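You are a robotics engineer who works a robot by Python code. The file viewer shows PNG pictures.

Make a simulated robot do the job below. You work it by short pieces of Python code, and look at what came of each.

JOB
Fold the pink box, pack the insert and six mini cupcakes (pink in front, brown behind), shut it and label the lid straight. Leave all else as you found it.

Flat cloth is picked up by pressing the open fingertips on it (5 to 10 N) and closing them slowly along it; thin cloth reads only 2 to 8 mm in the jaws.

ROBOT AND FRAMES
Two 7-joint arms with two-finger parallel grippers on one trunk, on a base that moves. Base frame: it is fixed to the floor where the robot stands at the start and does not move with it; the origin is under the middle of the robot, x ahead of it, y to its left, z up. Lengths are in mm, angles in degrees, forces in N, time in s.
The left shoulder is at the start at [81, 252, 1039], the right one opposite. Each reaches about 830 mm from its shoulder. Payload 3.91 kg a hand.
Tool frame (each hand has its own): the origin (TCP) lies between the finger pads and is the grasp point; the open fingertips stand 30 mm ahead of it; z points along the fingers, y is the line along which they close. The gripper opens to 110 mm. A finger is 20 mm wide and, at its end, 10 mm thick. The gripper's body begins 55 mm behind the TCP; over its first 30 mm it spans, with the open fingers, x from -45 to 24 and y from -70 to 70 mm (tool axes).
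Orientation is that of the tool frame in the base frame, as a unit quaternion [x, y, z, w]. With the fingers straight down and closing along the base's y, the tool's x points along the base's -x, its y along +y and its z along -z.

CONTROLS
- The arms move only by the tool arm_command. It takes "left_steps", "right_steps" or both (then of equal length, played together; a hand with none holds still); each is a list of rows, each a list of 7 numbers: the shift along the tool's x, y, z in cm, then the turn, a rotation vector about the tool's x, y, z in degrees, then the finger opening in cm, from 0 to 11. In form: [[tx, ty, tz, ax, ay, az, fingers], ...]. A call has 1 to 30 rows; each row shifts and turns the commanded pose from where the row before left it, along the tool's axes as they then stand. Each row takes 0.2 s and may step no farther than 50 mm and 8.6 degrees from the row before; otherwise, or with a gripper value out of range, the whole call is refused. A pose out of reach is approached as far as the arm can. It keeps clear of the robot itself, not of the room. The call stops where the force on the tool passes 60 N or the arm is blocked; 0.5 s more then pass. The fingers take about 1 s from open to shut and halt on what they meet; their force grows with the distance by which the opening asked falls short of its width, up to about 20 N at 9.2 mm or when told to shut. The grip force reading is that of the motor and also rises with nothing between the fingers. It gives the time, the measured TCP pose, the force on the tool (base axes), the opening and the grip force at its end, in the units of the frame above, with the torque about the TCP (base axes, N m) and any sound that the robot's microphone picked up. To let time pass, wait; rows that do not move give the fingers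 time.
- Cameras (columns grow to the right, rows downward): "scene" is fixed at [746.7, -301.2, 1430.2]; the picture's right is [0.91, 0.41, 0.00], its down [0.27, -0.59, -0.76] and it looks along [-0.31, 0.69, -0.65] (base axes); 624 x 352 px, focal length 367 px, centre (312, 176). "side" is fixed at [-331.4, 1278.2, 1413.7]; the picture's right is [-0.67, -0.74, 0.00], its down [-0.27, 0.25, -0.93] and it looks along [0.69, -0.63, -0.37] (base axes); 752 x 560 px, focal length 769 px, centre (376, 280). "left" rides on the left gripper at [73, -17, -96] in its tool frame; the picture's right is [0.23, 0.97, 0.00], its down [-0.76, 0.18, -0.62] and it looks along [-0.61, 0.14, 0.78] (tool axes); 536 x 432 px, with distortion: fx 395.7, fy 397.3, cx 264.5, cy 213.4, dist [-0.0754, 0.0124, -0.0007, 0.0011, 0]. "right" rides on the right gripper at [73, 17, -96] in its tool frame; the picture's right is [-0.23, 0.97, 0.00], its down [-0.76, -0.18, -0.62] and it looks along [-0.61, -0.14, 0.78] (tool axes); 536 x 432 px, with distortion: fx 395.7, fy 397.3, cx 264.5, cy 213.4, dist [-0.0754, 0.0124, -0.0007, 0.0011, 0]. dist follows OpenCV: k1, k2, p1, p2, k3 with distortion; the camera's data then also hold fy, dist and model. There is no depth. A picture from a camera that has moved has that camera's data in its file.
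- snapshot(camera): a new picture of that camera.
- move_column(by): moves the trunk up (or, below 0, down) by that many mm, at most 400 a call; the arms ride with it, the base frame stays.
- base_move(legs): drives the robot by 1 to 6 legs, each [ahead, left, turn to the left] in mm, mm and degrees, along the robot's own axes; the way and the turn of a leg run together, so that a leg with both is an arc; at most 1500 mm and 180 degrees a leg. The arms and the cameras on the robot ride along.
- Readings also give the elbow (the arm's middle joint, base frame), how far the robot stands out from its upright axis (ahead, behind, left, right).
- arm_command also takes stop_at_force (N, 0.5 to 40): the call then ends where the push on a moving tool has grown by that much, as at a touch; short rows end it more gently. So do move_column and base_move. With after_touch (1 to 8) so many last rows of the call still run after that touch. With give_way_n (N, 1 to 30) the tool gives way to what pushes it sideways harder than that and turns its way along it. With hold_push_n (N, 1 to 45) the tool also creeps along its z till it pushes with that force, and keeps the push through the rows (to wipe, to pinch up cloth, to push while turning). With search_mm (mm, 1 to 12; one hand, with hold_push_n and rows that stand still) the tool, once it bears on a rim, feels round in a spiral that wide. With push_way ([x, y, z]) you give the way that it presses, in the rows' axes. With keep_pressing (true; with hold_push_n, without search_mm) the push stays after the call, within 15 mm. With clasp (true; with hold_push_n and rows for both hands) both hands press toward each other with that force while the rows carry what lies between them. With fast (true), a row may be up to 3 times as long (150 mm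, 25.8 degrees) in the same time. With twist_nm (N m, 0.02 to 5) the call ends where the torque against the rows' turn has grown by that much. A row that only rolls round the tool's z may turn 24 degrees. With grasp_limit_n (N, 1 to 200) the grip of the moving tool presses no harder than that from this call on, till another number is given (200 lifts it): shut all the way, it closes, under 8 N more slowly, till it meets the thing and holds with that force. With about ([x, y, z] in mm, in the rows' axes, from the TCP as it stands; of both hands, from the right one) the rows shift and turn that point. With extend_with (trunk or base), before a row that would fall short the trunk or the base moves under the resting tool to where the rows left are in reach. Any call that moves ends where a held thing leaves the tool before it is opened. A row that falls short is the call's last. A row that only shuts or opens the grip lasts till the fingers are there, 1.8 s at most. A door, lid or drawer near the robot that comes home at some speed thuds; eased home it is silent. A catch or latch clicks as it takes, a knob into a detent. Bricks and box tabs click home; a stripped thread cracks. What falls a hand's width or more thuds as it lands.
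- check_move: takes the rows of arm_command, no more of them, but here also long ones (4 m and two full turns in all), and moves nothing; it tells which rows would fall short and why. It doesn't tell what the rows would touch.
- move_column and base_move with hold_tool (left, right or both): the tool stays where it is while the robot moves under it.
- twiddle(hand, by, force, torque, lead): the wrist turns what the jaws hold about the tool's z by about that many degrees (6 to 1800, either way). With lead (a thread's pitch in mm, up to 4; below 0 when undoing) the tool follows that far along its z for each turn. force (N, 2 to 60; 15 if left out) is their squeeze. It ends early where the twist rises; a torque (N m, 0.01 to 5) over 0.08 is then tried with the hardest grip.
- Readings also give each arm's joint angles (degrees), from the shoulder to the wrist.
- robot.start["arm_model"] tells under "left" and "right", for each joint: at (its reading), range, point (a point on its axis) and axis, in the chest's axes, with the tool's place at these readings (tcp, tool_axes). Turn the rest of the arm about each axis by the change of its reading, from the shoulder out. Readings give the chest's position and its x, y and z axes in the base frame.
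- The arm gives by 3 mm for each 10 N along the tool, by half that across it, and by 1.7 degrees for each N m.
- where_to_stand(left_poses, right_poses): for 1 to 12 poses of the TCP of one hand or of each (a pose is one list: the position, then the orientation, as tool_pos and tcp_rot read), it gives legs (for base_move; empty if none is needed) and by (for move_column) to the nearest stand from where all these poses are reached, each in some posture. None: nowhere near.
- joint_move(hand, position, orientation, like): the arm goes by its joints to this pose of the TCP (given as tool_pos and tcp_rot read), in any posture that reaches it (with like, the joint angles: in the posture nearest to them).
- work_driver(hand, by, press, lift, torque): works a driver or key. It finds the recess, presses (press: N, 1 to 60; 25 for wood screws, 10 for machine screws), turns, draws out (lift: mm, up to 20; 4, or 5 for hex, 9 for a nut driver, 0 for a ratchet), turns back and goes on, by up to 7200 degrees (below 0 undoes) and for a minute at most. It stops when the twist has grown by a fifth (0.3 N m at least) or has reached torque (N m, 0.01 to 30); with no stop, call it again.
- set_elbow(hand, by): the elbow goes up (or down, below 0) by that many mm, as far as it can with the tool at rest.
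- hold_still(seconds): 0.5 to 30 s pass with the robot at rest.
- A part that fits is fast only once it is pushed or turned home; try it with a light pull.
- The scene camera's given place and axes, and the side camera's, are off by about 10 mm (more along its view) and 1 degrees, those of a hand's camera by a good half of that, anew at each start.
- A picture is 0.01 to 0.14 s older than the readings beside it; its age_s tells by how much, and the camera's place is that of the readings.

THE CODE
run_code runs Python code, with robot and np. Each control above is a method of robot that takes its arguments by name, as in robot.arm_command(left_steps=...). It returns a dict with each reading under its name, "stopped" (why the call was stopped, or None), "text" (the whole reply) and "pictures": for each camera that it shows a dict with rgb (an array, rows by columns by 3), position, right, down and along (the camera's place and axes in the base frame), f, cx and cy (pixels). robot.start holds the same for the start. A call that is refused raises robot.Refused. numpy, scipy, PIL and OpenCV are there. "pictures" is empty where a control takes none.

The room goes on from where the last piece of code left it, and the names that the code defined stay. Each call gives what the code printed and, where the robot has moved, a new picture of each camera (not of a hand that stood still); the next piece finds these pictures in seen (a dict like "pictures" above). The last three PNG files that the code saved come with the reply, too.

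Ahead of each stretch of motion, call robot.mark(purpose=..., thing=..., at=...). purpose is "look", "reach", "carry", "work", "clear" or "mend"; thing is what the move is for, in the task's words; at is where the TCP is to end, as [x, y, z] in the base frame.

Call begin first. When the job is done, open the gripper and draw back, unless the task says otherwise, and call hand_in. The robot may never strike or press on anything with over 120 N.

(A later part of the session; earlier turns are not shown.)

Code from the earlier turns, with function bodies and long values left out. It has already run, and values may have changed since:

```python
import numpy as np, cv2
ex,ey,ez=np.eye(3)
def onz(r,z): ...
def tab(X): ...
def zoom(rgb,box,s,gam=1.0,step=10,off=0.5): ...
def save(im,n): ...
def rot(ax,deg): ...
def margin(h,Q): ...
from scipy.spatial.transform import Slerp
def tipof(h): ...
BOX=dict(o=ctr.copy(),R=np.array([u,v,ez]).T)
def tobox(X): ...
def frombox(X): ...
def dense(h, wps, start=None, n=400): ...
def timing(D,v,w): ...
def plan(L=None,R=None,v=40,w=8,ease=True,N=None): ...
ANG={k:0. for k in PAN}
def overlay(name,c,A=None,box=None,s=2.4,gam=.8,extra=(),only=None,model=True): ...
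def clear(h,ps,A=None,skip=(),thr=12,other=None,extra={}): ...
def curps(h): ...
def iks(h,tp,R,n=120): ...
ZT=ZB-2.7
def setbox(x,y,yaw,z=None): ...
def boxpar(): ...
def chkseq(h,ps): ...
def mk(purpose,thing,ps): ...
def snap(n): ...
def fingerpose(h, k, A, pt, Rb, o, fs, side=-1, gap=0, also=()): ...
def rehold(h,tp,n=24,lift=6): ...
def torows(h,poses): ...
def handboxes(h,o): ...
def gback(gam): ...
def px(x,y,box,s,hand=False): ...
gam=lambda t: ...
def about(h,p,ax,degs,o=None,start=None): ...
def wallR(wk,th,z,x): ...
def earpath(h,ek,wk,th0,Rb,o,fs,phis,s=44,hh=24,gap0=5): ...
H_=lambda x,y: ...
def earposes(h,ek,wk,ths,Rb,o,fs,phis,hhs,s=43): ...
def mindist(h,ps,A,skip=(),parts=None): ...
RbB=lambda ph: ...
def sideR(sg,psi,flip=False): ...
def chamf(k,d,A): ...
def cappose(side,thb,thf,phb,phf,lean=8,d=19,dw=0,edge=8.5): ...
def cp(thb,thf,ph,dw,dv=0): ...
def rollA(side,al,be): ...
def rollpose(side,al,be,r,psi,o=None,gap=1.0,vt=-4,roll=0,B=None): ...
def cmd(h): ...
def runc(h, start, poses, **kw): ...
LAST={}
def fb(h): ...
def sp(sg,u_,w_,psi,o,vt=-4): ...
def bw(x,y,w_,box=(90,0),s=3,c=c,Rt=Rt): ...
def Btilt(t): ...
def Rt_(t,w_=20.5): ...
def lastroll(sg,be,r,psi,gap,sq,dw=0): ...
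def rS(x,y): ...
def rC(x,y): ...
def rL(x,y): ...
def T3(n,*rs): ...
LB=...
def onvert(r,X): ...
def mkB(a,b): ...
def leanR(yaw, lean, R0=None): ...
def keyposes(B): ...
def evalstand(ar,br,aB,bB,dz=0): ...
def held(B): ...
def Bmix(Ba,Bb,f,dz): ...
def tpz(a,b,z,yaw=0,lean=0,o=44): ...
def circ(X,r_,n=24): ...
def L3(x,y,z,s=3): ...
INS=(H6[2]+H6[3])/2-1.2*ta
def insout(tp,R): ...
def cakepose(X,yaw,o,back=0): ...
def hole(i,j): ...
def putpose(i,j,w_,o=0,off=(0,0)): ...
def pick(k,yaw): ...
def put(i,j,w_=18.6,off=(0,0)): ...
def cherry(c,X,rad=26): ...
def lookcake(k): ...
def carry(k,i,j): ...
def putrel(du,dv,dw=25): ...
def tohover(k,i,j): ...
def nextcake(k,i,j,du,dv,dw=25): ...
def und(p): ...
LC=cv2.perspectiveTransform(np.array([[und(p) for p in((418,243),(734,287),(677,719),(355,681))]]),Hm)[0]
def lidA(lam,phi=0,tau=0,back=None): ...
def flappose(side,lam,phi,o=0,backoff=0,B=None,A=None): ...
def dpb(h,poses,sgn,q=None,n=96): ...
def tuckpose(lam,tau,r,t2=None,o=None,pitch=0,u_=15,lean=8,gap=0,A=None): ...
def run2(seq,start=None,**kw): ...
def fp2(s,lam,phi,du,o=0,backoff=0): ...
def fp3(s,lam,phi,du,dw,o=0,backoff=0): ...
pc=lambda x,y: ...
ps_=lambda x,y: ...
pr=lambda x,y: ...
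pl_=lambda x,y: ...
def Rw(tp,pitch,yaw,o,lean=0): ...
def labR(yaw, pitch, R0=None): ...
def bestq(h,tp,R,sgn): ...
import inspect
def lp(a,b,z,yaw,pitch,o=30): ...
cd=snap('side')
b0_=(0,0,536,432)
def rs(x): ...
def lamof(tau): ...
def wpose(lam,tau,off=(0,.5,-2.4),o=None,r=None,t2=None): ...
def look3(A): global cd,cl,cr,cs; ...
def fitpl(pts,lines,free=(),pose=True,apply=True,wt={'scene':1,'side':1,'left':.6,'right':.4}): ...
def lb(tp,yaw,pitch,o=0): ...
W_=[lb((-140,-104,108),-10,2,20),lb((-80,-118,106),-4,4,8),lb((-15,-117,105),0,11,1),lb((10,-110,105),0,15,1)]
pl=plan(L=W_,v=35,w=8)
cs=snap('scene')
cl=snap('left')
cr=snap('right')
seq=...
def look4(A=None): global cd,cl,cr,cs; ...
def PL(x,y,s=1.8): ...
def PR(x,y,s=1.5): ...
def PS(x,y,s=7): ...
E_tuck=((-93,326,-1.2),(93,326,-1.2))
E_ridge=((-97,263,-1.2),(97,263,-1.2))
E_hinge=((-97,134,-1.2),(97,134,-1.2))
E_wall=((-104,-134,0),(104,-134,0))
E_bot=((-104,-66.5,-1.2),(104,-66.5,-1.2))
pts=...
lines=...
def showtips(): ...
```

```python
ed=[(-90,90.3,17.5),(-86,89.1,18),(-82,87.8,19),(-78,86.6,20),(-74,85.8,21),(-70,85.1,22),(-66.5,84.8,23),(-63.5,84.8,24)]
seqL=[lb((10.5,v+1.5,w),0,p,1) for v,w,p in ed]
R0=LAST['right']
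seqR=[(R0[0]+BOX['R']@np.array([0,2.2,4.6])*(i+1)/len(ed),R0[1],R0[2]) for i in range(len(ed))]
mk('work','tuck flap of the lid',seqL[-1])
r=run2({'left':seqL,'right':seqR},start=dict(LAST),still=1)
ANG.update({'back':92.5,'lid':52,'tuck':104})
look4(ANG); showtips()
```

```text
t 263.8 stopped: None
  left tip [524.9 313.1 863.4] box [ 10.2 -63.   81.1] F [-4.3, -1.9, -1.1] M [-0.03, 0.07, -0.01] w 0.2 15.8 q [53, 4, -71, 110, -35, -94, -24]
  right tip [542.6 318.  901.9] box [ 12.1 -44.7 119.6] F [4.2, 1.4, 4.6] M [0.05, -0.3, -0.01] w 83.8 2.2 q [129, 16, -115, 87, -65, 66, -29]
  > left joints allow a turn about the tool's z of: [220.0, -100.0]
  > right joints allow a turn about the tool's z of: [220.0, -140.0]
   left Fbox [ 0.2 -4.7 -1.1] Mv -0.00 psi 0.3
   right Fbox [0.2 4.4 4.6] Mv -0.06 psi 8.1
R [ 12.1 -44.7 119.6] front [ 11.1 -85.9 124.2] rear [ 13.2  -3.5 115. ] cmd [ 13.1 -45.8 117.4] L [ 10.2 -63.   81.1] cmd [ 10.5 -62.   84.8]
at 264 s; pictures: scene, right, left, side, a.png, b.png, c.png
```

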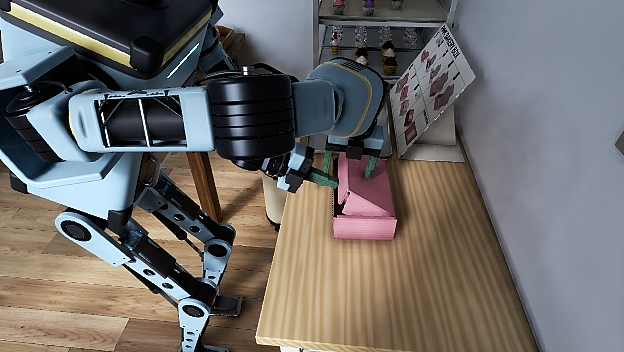

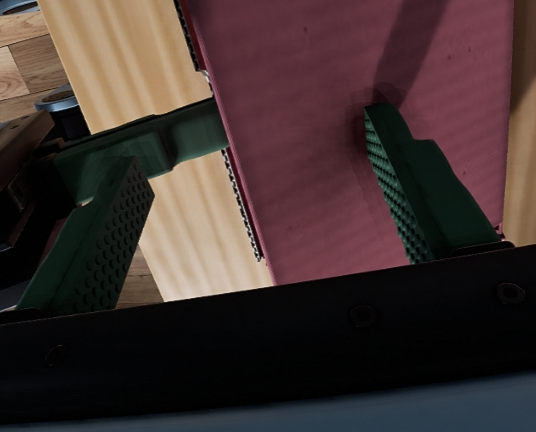

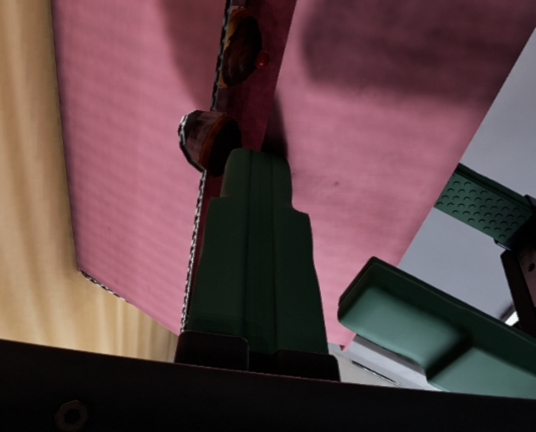

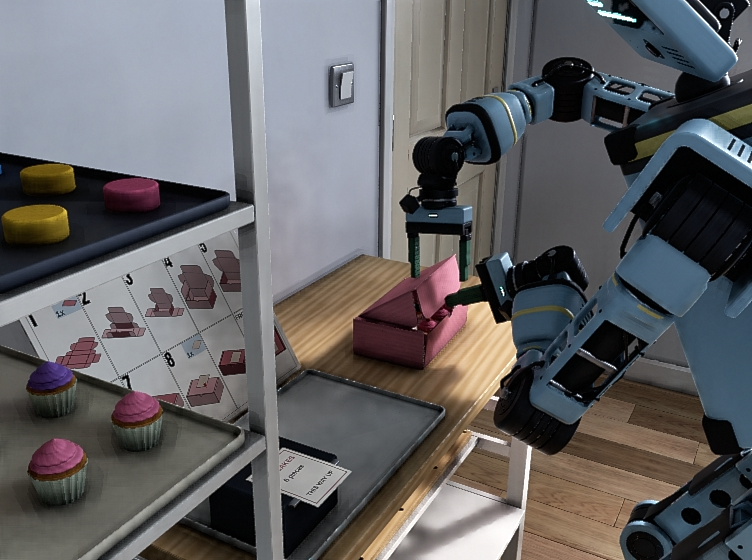

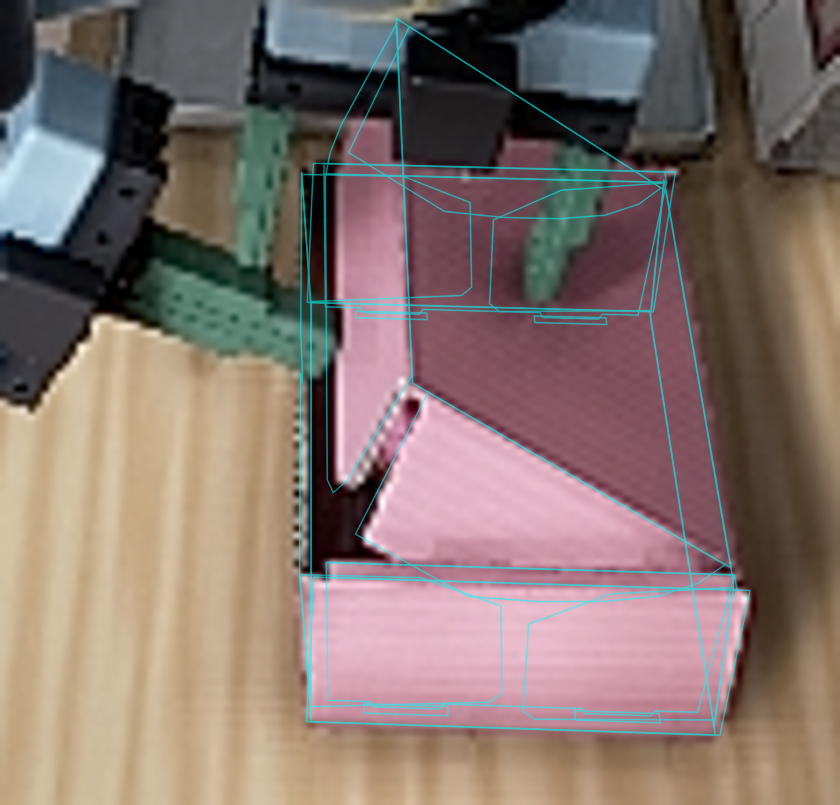

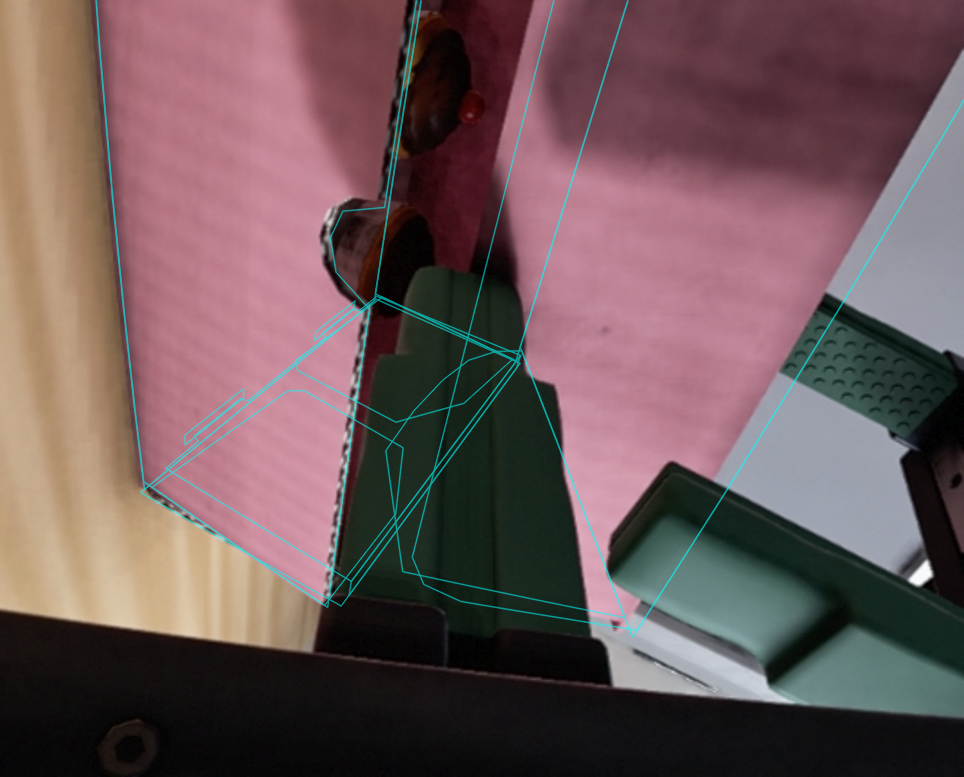

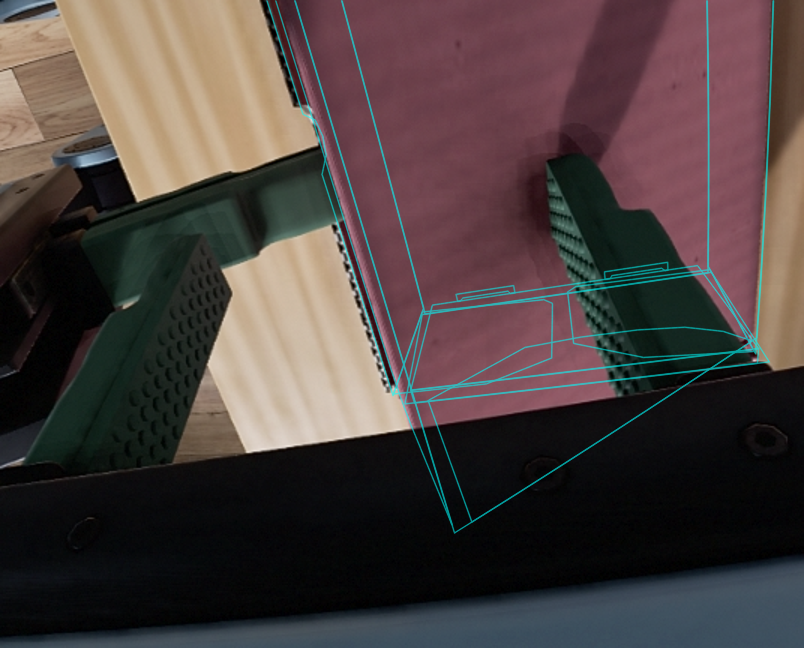

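```python
ANG.update({'back':92,'lid':53.5,'tuck':107})
Rb0=BOX['R'].T@LAST['right'][1]; rear0=tobox(LAST['right'][0])+Rb0[:,1]*83/2; print(rear0)
Hh=np.array([0,64.1,68.])
def rpose(dl,dp,o=83,extra=0):
    c=Hh+rot(ex,dl)@(rear0-Hh); n=rot(ex,55.5+dl)@np.array([0,-1.,0]); c=c+n*extra; R_=rot(ex,dp)@Rb0
    return (frombox(c-R_[:,1]*o/2),BOX['R']@R_,o)
seqR=[];seqL=[]
for i in range(1,7):
    f=i/6; pr=rpose(14*f,-14*f,extra=1.5*min(1,2*f)); pl_=lb((10.5,-62+1.5*f,84.8-4.5*f),0,24,1); seqR.append(pr); seqL.append(pl_)
    A=lidA(55.5+14*f,88,106,back=92); y=BOX['R'].T@pr[1][:,1]; c=tobox(pr[0])
    lm=(pl_[0]-[0,0,3.5],pl_[1],1)
    print('front',c-y*41.5,'rear',c+y*41.5,clear('right',pr,A,thr=8,other=lm),clear('left',lm,A,thr=8,other=pr))
print(clear('right',curps('right'),ANG,other=curps('left')),clear('left',curps('left'),ANG,other=curps('right')))
print(chkseq('right',seqR))
```

```text
[ 13.9  -4.6 112.2]
front [ 12.2 -88.5 122.7] rear [ 13.9  -6.6 108.9] ['tip+/lid -3', 'tip-/other 8'] ['tip-/front 7', 'tip+/tuck -1', 'fin+/other 8', 'body/other 18']
front [ 12.2 -89.7 122.7] rear [ 13.9  -8.5 105.6] ['tip+/lid -4', 'tip-/other 9'] ['tip-/front 6', 'tip+/tuck -1', 'fin+/other 9', 'body/other 18']
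front [ 12.2 -90.6 122.5] rear [ 13.9 -10.2 102.1] ['tip+/lid -5', 'tip-/other 10'] ['tip-/front 5', 'tip+/tuck -1', 'fin+/other 9', 'body/other 19']
front [ 12.2 -91.1 122.7] rear [ 13.9 -11.5  99.1] ['tip+/lid -5', 'tip-/other 11'] ['tip-/front 5', 'tip+/tuck -2', 'fin+/other 10', 'body/other 20']
front [ 12.2 -91.2 122.8] rear [ 13.9 -12.7  96. ] ['tip+/lid -4', 'tip-/other 12'] ['tip-/front 4', 'tip+/tuck -1', 'fin+/other 11', 'body/other 21']
front [ 12.2 -91.2 122.9] rear [ 13.9 -13.8  92.8] ['tip+/lid -4', 'tip-/other 13'] ['tip-/front 4', 'tip+/tuck -2', 'fin+/other 12', 'body/other 21']
['tip+/lid -0', 'tip-/other 10'] ['tip-/front 7', 'tip+/tuck -0', 'fin+/other 10', 'body/other 19']
every row is in reach
at 264 s; pictures: scene, side
```

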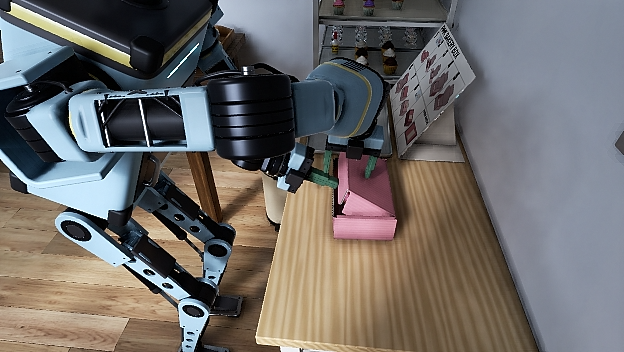

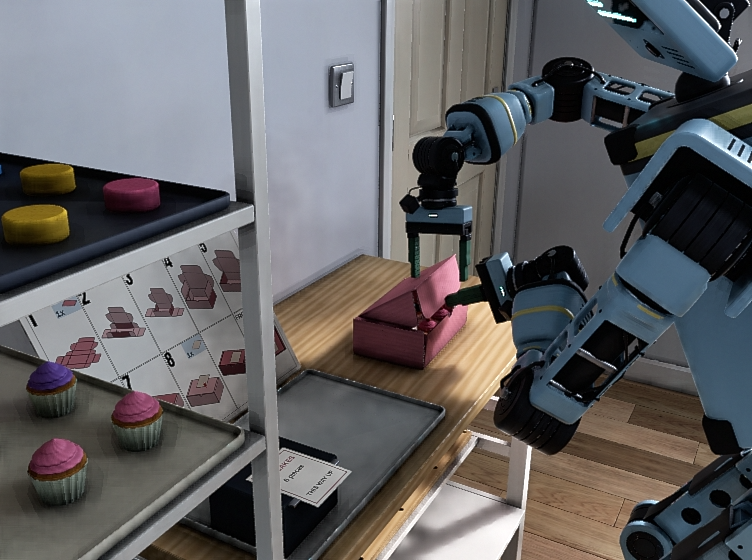

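```python
mk('work','lid of the box',seqR[-1])
r=run2({'left':seqL,'right':seqR},start=dict(LAST),still=1)
ANG.update(lidA(69,88,105,back=92))
look4(ANG); showtips()
```

```text
t 265.3 stopped: None
  left tip [525.3 313.8 857.9] box [  9.7 -62.4  75.6] F [-4.8, -1.3, -4.5] M [-0.07, 0.14, 0.02] w 0.2 16.1 q [53, 4, -71, 110, -35, -94, -23]
  right tip [538.8 315.  897.2] box [ 13.6 -49.4 114.9] F [3.8, 1.0, 12.0] M [0.08, -0.48, 0.02] w 82.7 0.1 q [123, 13, -112, 74, -55, 78, -37]
  > left joints allow a turn about the tool's z of: [220.0, -100.0]
  > right joints allow a turn about the tool's z of: [230.0, -140.0]
   left Fbox [-0.6 -4.9 -4.5] Mv -0.01 psi 0.2
   right Fbox [ 0.5  3.9 12. ] Mv -0.10 psi 9.0
R [ 13.6 -49.4 114.9] front [ 12.6 -88.3 129.2] rear [ 14.6 -10.4 100.6] cmd [ 13.1 -52.5 107.8] L [  9.7 -62.4  75.6] cmd [ 10.5 -60.5  80.3]
at 265 s; pictures: scene, right, left, side, a.png, b.png, c.png
```

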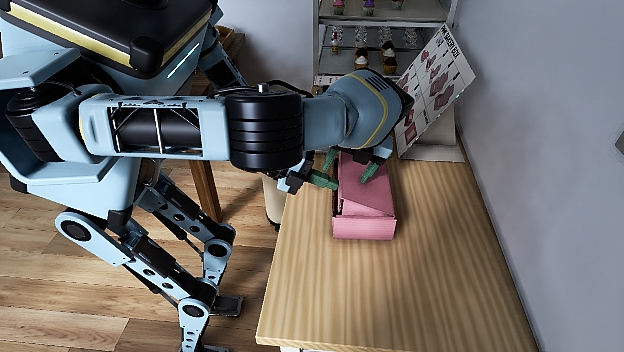

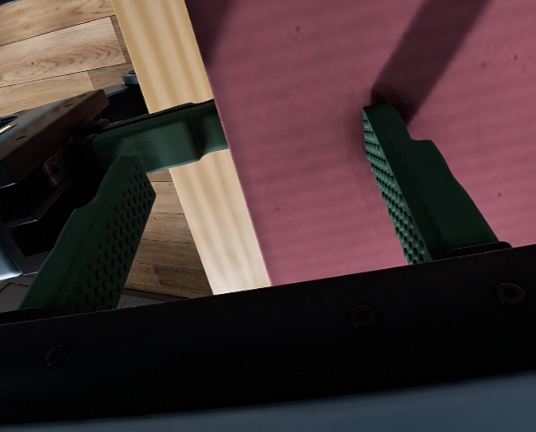

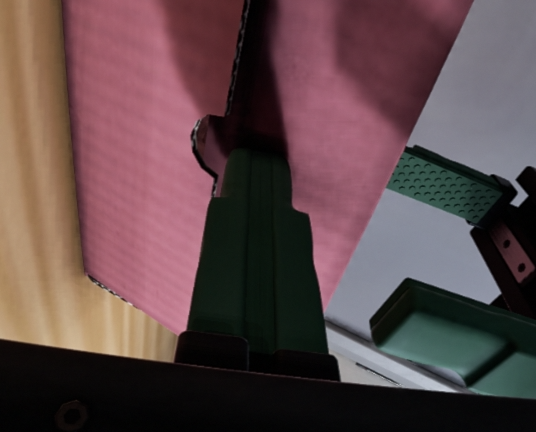

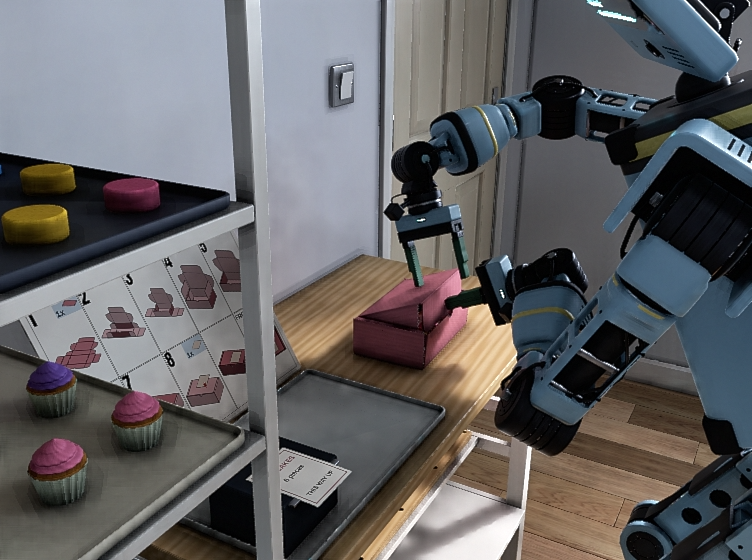

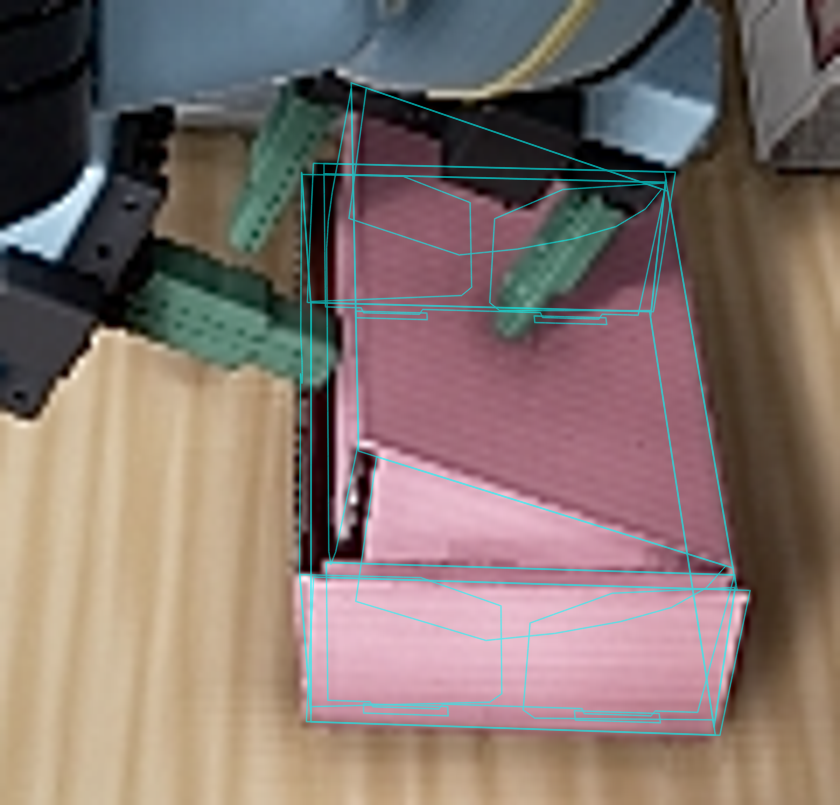

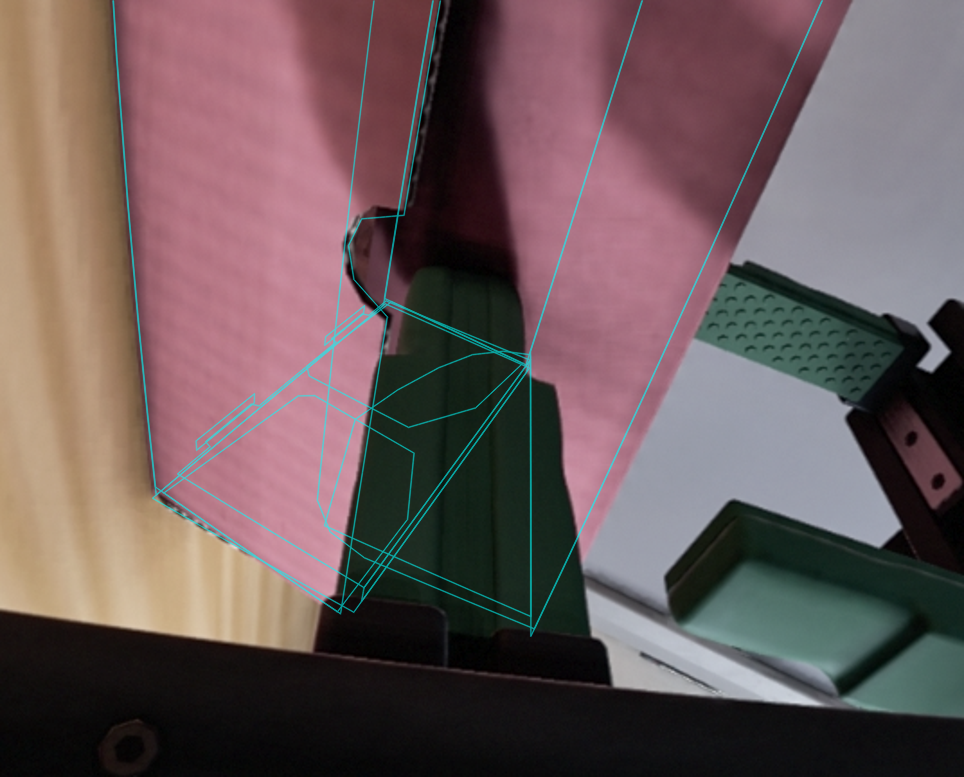

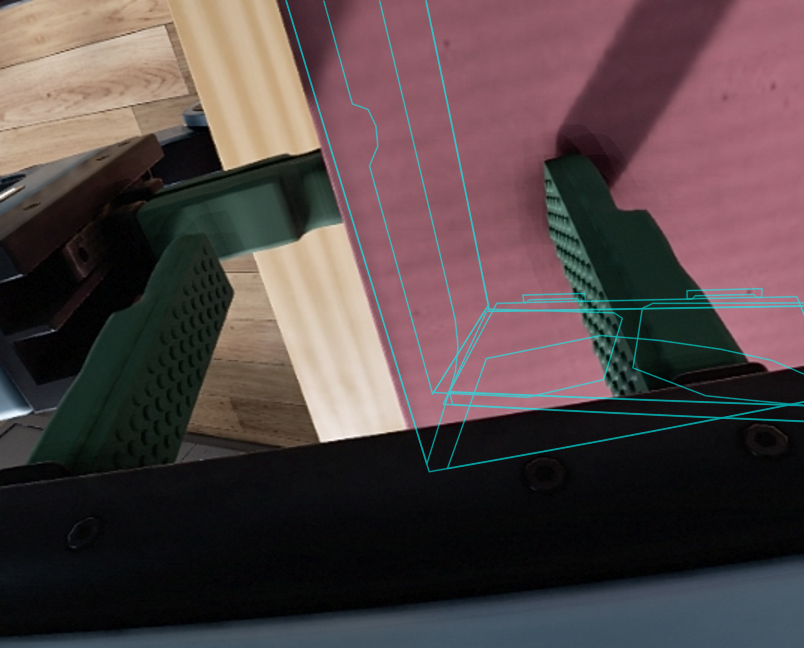

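```python
print(INS); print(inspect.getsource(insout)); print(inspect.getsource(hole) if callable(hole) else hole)
print('LB',[tab(np.array(p)).round(1).tolist() for p in LB],np.array(LB)[:,2]-ZT); print('LC',LC)
ov=overlay('side',cd,ANG,box=(190,410,390,560),s=5,model=False,extra=[list(LB)+[LB[0]]]); save(ov,'a.png')
```

```text
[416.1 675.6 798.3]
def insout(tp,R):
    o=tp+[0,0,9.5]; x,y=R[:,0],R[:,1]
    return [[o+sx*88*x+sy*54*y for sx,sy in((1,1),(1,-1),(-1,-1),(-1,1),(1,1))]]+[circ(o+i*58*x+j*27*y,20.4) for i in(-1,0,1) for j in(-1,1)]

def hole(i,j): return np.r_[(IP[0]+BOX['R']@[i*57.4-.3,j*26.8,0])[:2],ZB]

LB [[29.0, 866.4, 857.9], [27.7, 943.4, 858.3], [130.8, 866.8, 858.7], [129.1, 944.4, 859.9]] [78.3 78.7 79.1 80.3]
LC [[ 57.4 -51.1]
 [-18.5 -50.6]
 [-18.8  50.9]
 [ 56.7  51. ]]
at 265 s; pictures: a.png
```

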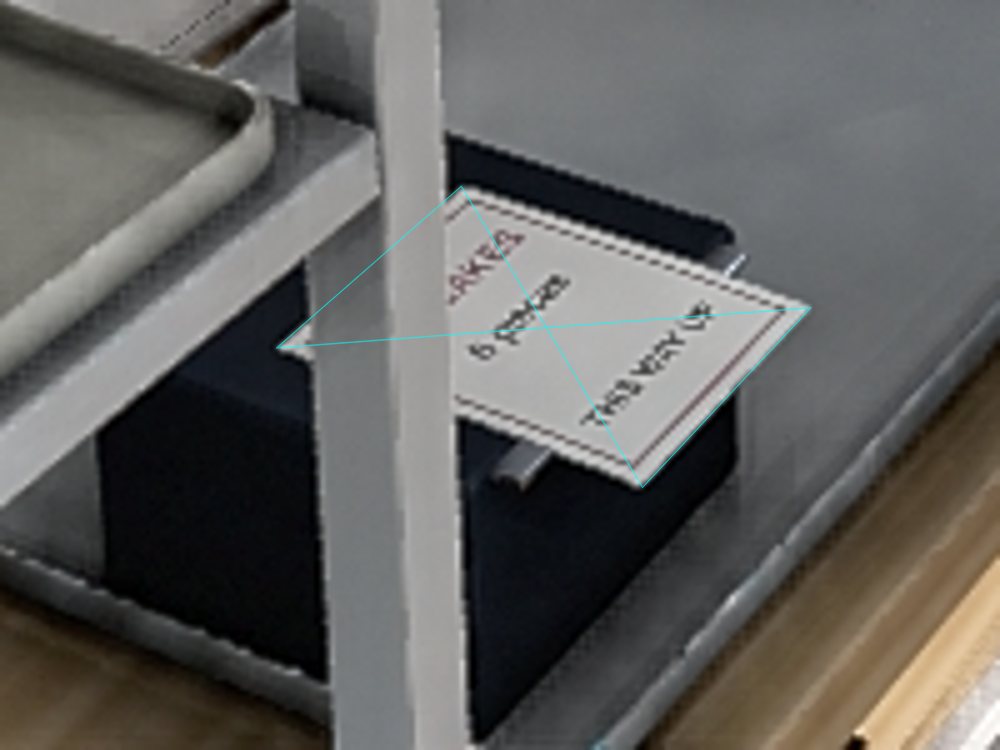

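```python
YL=-10
Lpre=lp(0,913,79,YL,0,28)
WL=[lb((10,-82,84),0,22,1),lb((0,-106,91),0,17,1),lb((-80,-108,103),-4,5,4),lp(105,525,110,-12,0,10),lp(112,625,108,-22,0,16),lp(80,735,100,-24,0,22),lp(22,830,87,-18,0,28),Lpre]
D=dense('left',WL); cst=timing(D,45,7); N=int(np.ceil(cst[-1]))+3
wt=np.ones(N); wt[:3]=[.3,.5,.7]; wt[-2:]=[.7,.35]; f=np.cumsum(wt)/wt.sum()*cst[-1]; idx=np.interp(f,cst,np.arange(len(cst))); ar=np.arange(len(cst))
T_=np.array([np.interp(idx,ar,D[0][:,k]) for k in range(3)]).T
sL=[(t,R,o) for t,R,o in zip(T_,Slerp(ar,D[1])(idx).as_matrix(),np.interp(idx,ar,D[2]))]
sR=[]; dls=[]
for i in range(N):
    g=np.clip((i-3)/10,0,1); g=g*g*(3-2*g); dl=14+17*g; dls.append(dl); sR.append(rpose(dl,-14+9*g,extra=1.5))
Q=dpb('left',sL,-1)
for pl_,pr,q,dl in zip(sL,sR,Q,dls):
    A=lidA(53+dl,88,100,back=92); print(tab(pl_[0]).round(0),round(pl_[0][2]-ZT),q.round().astype(int).tolist(),'m%d'%margin('left',q),clear('left',pl_,A,thr=8,other=pr),clear('right',pr,A,thr=8))
print(chkseq('left',sL)); print(chkseq('right',sR))
```

```text
[122. 340. 863.] 84 [48, 2, -69, 111, -41, -92, -27] m23 ['tip-/front 6', 'tip+/tuck 8', 'fin+/other 15'] ['tip+/lid -4']
[103. 345. 869.] 90 [45, 3, -71, 114, -47, -92, -27] m23 ['fin+/other 19'] ['tip+/lid -4']
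[ 84. 354. 875.] 96 [45, 7, -75, 117, -52, -92, -24] m23 ['tip+/other 25'] ['tip+/lid -4']
[ 79. 393. 882.] 102 [45, 16, -78, 122, -55, -89, -19] m21 [] ['tip+/lid -4']
[ 84. 435. 886.] 106 [47, 26, -80, 126, -57, -85, -13] m17 [] ['tip+/lid -4']
[ 93. 475. 888.] 109 [51, 38, -82, 130, -56, -79, -5] m14 [] ['tip+/lid -4']
[103. 514. 890.] 110 [55, 49, -85, 131, -57, -72, 5] m12 [] ['tip+/lid -4']
[109. 554. 889.] 110 [61, 59, -90, 131, -60, -65, 16] m13 [] ['tip+/lid -3']
[112. 595. 888.] 109 [63, 68, -90, 129, -66, -56, 27] m14 [] ['tip+/lid -3']
[111. 637. 887.] 108 [64, 75, -92, 127, -75, -50, 41] m17 [] ['tip+/lid -3']
[102. 678. 885.] 105 [65, 81, -94, 124, -84, -49, 53] m20 [] ['tip+/lid -3']
[ 87. 718. 881.] 102 [66, 86, -97, 121, -93, -50, 64] m23 [] ['tip+/lid -3']
[ 68. 757. 877.] 97 [76, 90, -111, 118, -99, -54, 71] m25 [] ['tip+/lid -3']
[ 44. 792. 872.] 92 [71, 93, -110, 116, -102, -59, 75] m28 [] ['tip+/lid -3']
[ 23. 828. 867.] 87 [70, 96, -112, 113, -104, -64, 79] m31 [] ['tip+/lid -3']
[  9. 869. 863.] 83 [68, 97, -113, 109, -103, -68, 82] m33 [] ['tip+/lid -3']
[  2. 898. 860.] 80 [66, 97, -113, 105, -102, -70, 85] m33 [] ['tip+/lid -3']
[ -0. 913. 859.] 79 [66, 97, -113, 104, -101, -71, 86] m34 [] ['tip+/lid -3']
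every row is in reach
every row is in reach
at 265 s; pictures: scene, side
```

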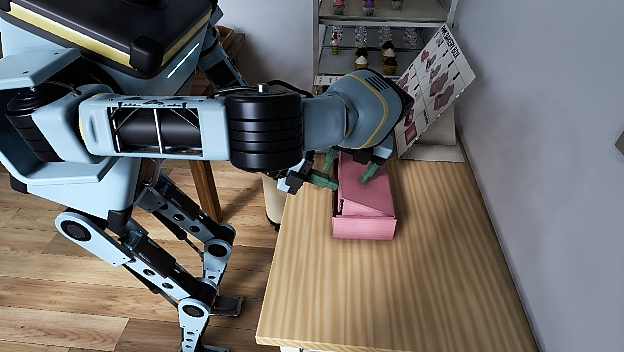

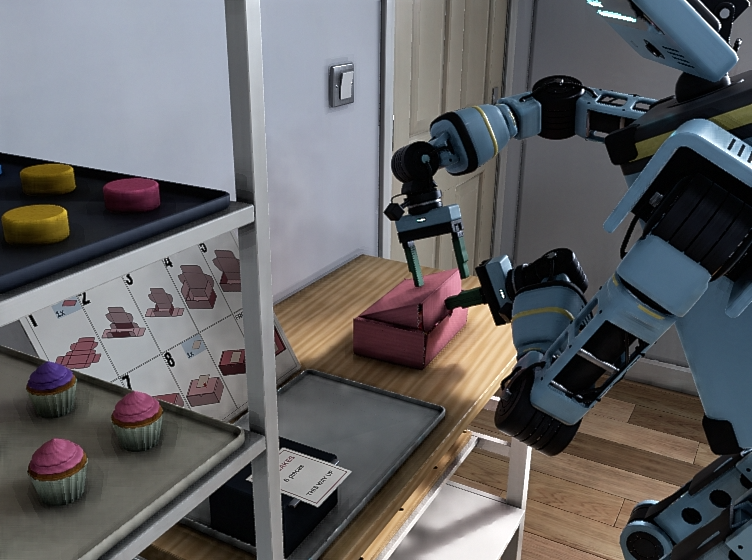

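```python
c0=robot.start['pictures']['scene']
save(np.hstack([zoom(c0['rgb'],(100,0,330,260),2.6,step=20,off=0),zoom(cs['rgb'],(100,0,330,260),2.6,step=20,off=0)]),'a.png')
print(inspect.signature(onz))
for p in sL[5:]:
    Q,E,L_=iks('left',p[0],p[1],48); e=np.array([np.r_[tab(x)[:2],x[2]] for x in E]); print(tab(p[0]).round(0)[:2],'elbow a',e[:,0].min().round(),e[:,0].max().round(),'b max',e[:,1].max().round(),'z min',e[:,2].min().round(),'zmin at b>800',e[e[:,1]>800,2].min().round() if (e[:,1]>800).any() else None)
```

```text
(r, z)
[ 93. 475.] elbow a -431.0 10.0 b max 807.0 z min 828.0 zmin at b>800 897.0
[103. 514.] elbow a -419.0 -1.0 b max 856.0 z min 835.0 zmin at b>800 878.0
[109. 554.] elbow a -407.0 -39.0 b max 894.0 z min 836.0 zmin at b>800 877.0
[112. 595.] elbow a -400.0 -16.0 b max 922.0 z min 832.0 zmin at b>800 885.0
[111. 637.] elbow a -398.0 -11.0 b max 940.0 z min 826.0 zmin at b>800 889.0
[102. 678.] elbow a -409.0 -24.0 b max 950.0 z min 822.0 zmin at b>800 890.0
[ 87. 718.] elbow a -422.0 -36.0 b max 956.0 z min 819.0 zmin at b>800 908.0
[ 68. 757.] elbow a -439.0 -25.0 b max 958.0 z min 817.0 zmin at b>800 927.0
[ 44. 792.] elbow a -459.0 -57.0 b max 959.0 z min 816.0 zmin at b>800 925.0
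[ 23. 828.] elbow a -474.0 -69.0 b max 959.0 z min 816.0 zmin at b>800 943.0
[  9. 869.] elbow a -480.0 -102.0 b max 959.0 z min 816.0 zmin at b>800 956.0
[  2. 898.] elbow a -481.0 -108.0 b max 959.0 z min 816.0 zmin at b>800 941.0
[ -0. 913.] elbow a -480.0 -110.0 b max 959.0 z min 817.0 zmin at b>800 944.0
at 265 s; pictures: a.png
```

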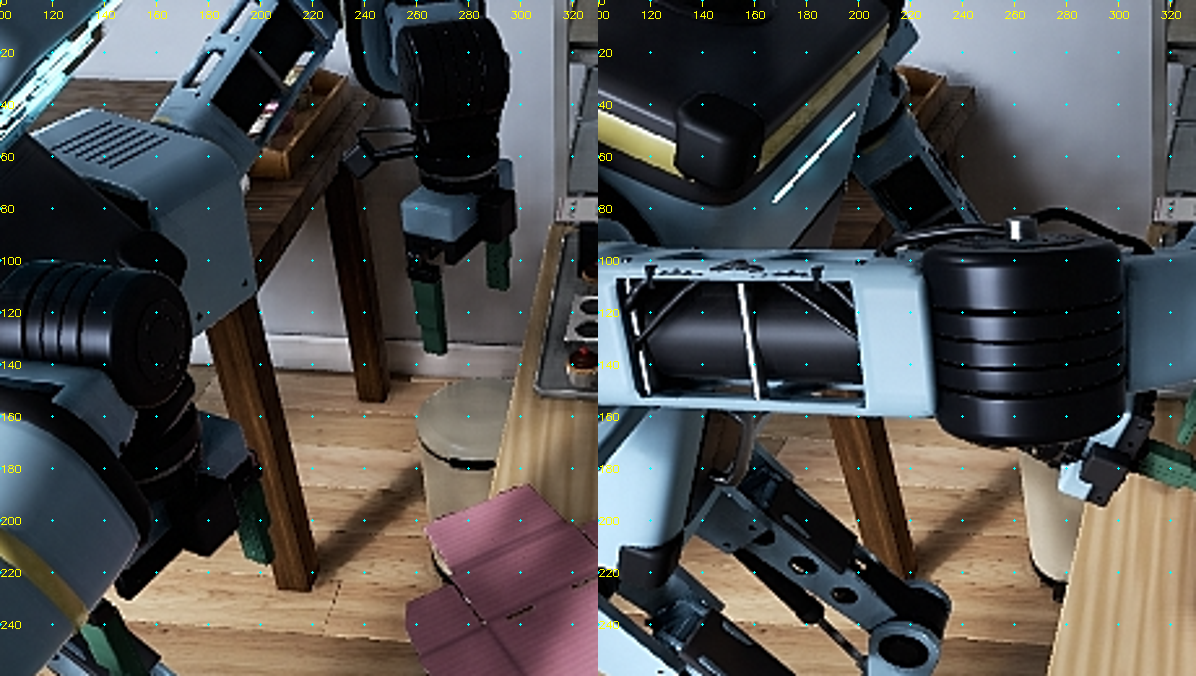

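```python
mk('reach','label on the dispenser',sL[-1])
r=run2({'left':sL,'right':sR},start=dict(LAST))
ANG.update(lidA(84,88,97,back=92))
cs=snap('scene'); cl=snap('left'); cr=snap('right'); cd=snap('side'); showtips()
LBo=[LB[0],LB[1],LB[3],LB[2],LB[0]]
save(overlay('scene',cs,ANG,box=(290,135,410,250),s=7,only=('lid','outR','front')),'a.png')
save(overlay('left',cl,ANG,s=1.8,model=False,extra=[LBo]),'b.png')
save(overlay('side',cd,ANG,box=(335,240,500,380),s=6,model=False),'c.png')
```

```text
t 269.5 stopped: None
  left tip [214.7 813.1 859.5] box [-568.7 -167.9   77.2] F [-0.6, 1.1, 0.1] M [0.01, -0.01, -0.01] w 27.6 0.1 q [39, 97, -89, 104, -98, -75, 86]
  right tip [531.3 312.6 862.6] box [ 13.  -57.2  80.3] F [0.5, 0.1, 4.1] M [0.02, -0.19, -0.01] w 82.7 0.0 q [125, 15, -116, 84, -63, 66, -31]
  > left joints allow a turn about the tool's z of: [250.0, -80.0]
  > right joints allow a turn about the tool's z of: [220.0, -140.0]
   left Fbox [-1.2 -0.2  0.1] Mv 0.01 psi -89.0
   right Fbox [0.1 0.5 4.1] Mv -0.05 psi 8.4
R [ 13.  -57.2  80.3] front [ 11.8 -97.8  88.8] rear [ 14.2 -16.6  71.8] cmd [ 13.1 -58.2  77.7] L [-568.7 -167.9   77.2] cmd [-566.8 -168.    76.3]
at 270 s; pictures: scene, right, left, side, a.png, b.png, c.png
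```

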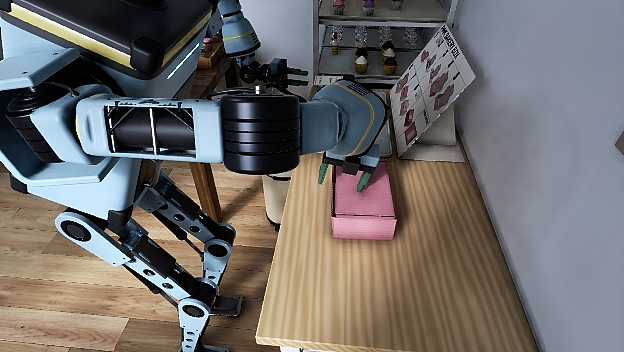

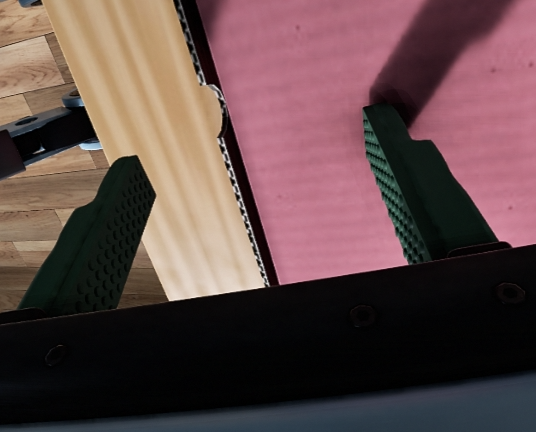

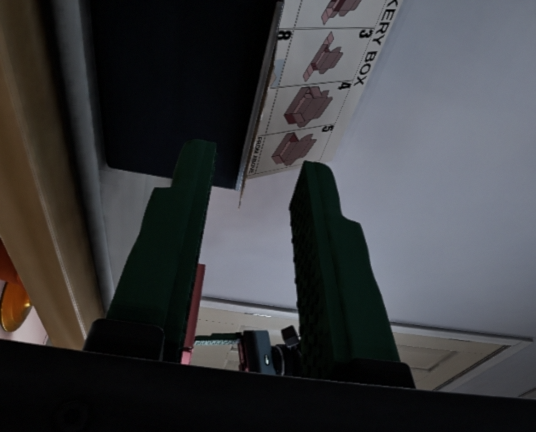

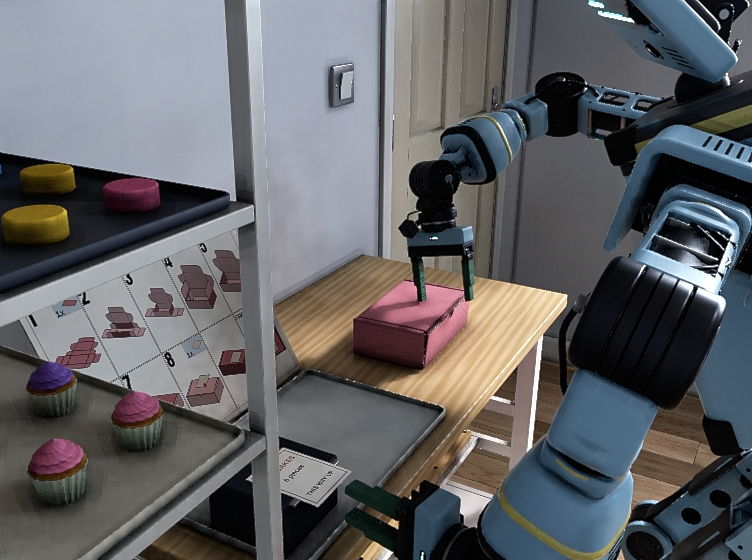

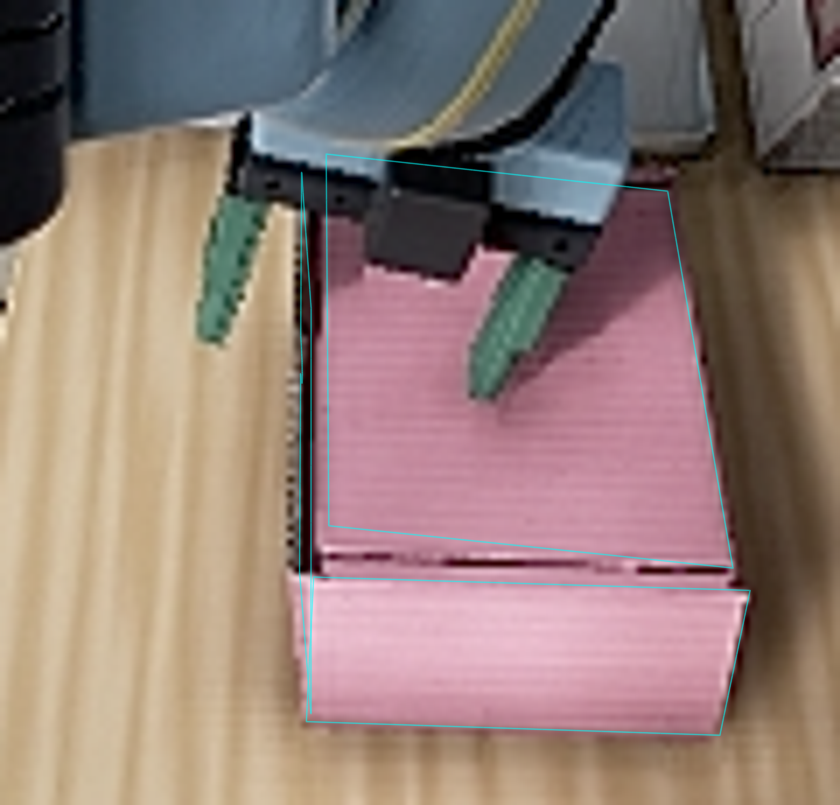

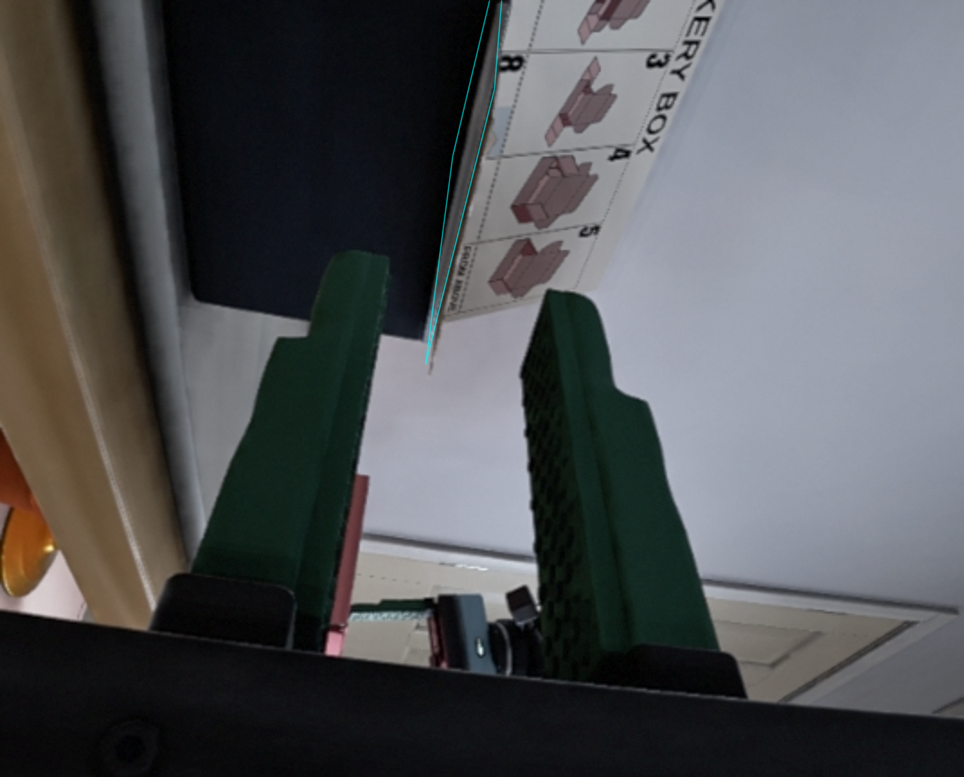

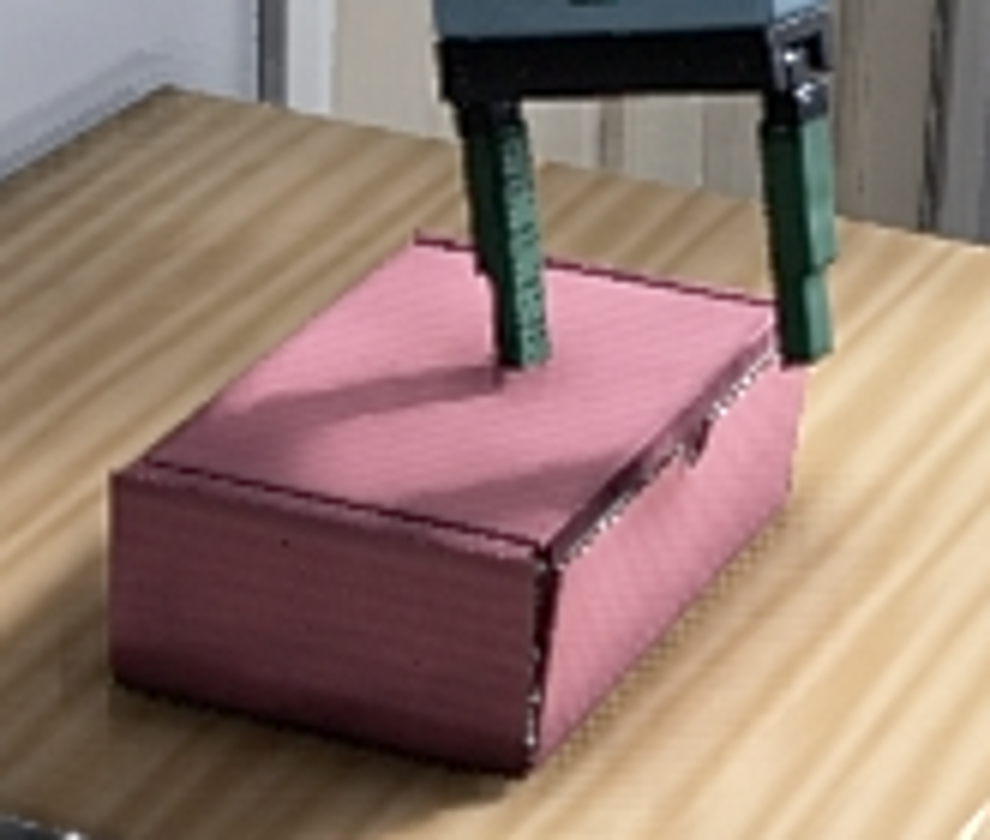

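```python
R0=LAST['right']
seq=[(R0[0]+np.array([0,0,-d]),R0[1],R0[2]) for d in (2.5,5,7.5,10)]
mk('work','lid of the box',seq[-1])
r=run2({'right':seq},start={'right':R0},stop_at_force=8)
cs=snap('scene'); cr=snap('right'); cd=snap('side'); showtips()
save(overlay('side',cd,ANG,box=(335,240,500,380),s=6,model=False),'c.png')
```

```text
t 271.0 stopped: stopped in row 4 (right hand): the force on the tool changed by as much as was asked; the commanded pose now lies on the row's line, as far along as the tool got
  left tip [214.9 813.  859.7] box [-568.5 -167.7   77.4] F [0.3, 0.3, 0.3] M [0.0, 0.0, 0.02] w 27.6 0.0 q [39, 97, -89, 104, -98, -75, 86]
  right tip [531.4 312.2 859.5] box [ 13.5 -57.2  77.2] F [0.7, 0.0, 3.0] M [0.04, -0.14, -0.01] w 82.8 0.0 q [124, 15, -116, 84, -63, 66, -31]
  > right joints allow a turn about the tool's z of: [220.0, -140.0]
   right Fbox [0.3 0.7 3. ] Mv -0.01 psi 8.3
R [ 13.5 -57.2  77.2] front [ 12.4 -97.9  85.5] rear [ 14.6 -16.6  68.9] cmd [ 13.1 -58.2  67.7] L [-568.5 -167.7   77.4] cmd [-566.8 -168.    76.3]
at 271 s; pictures: scene, right, side, c.png
```

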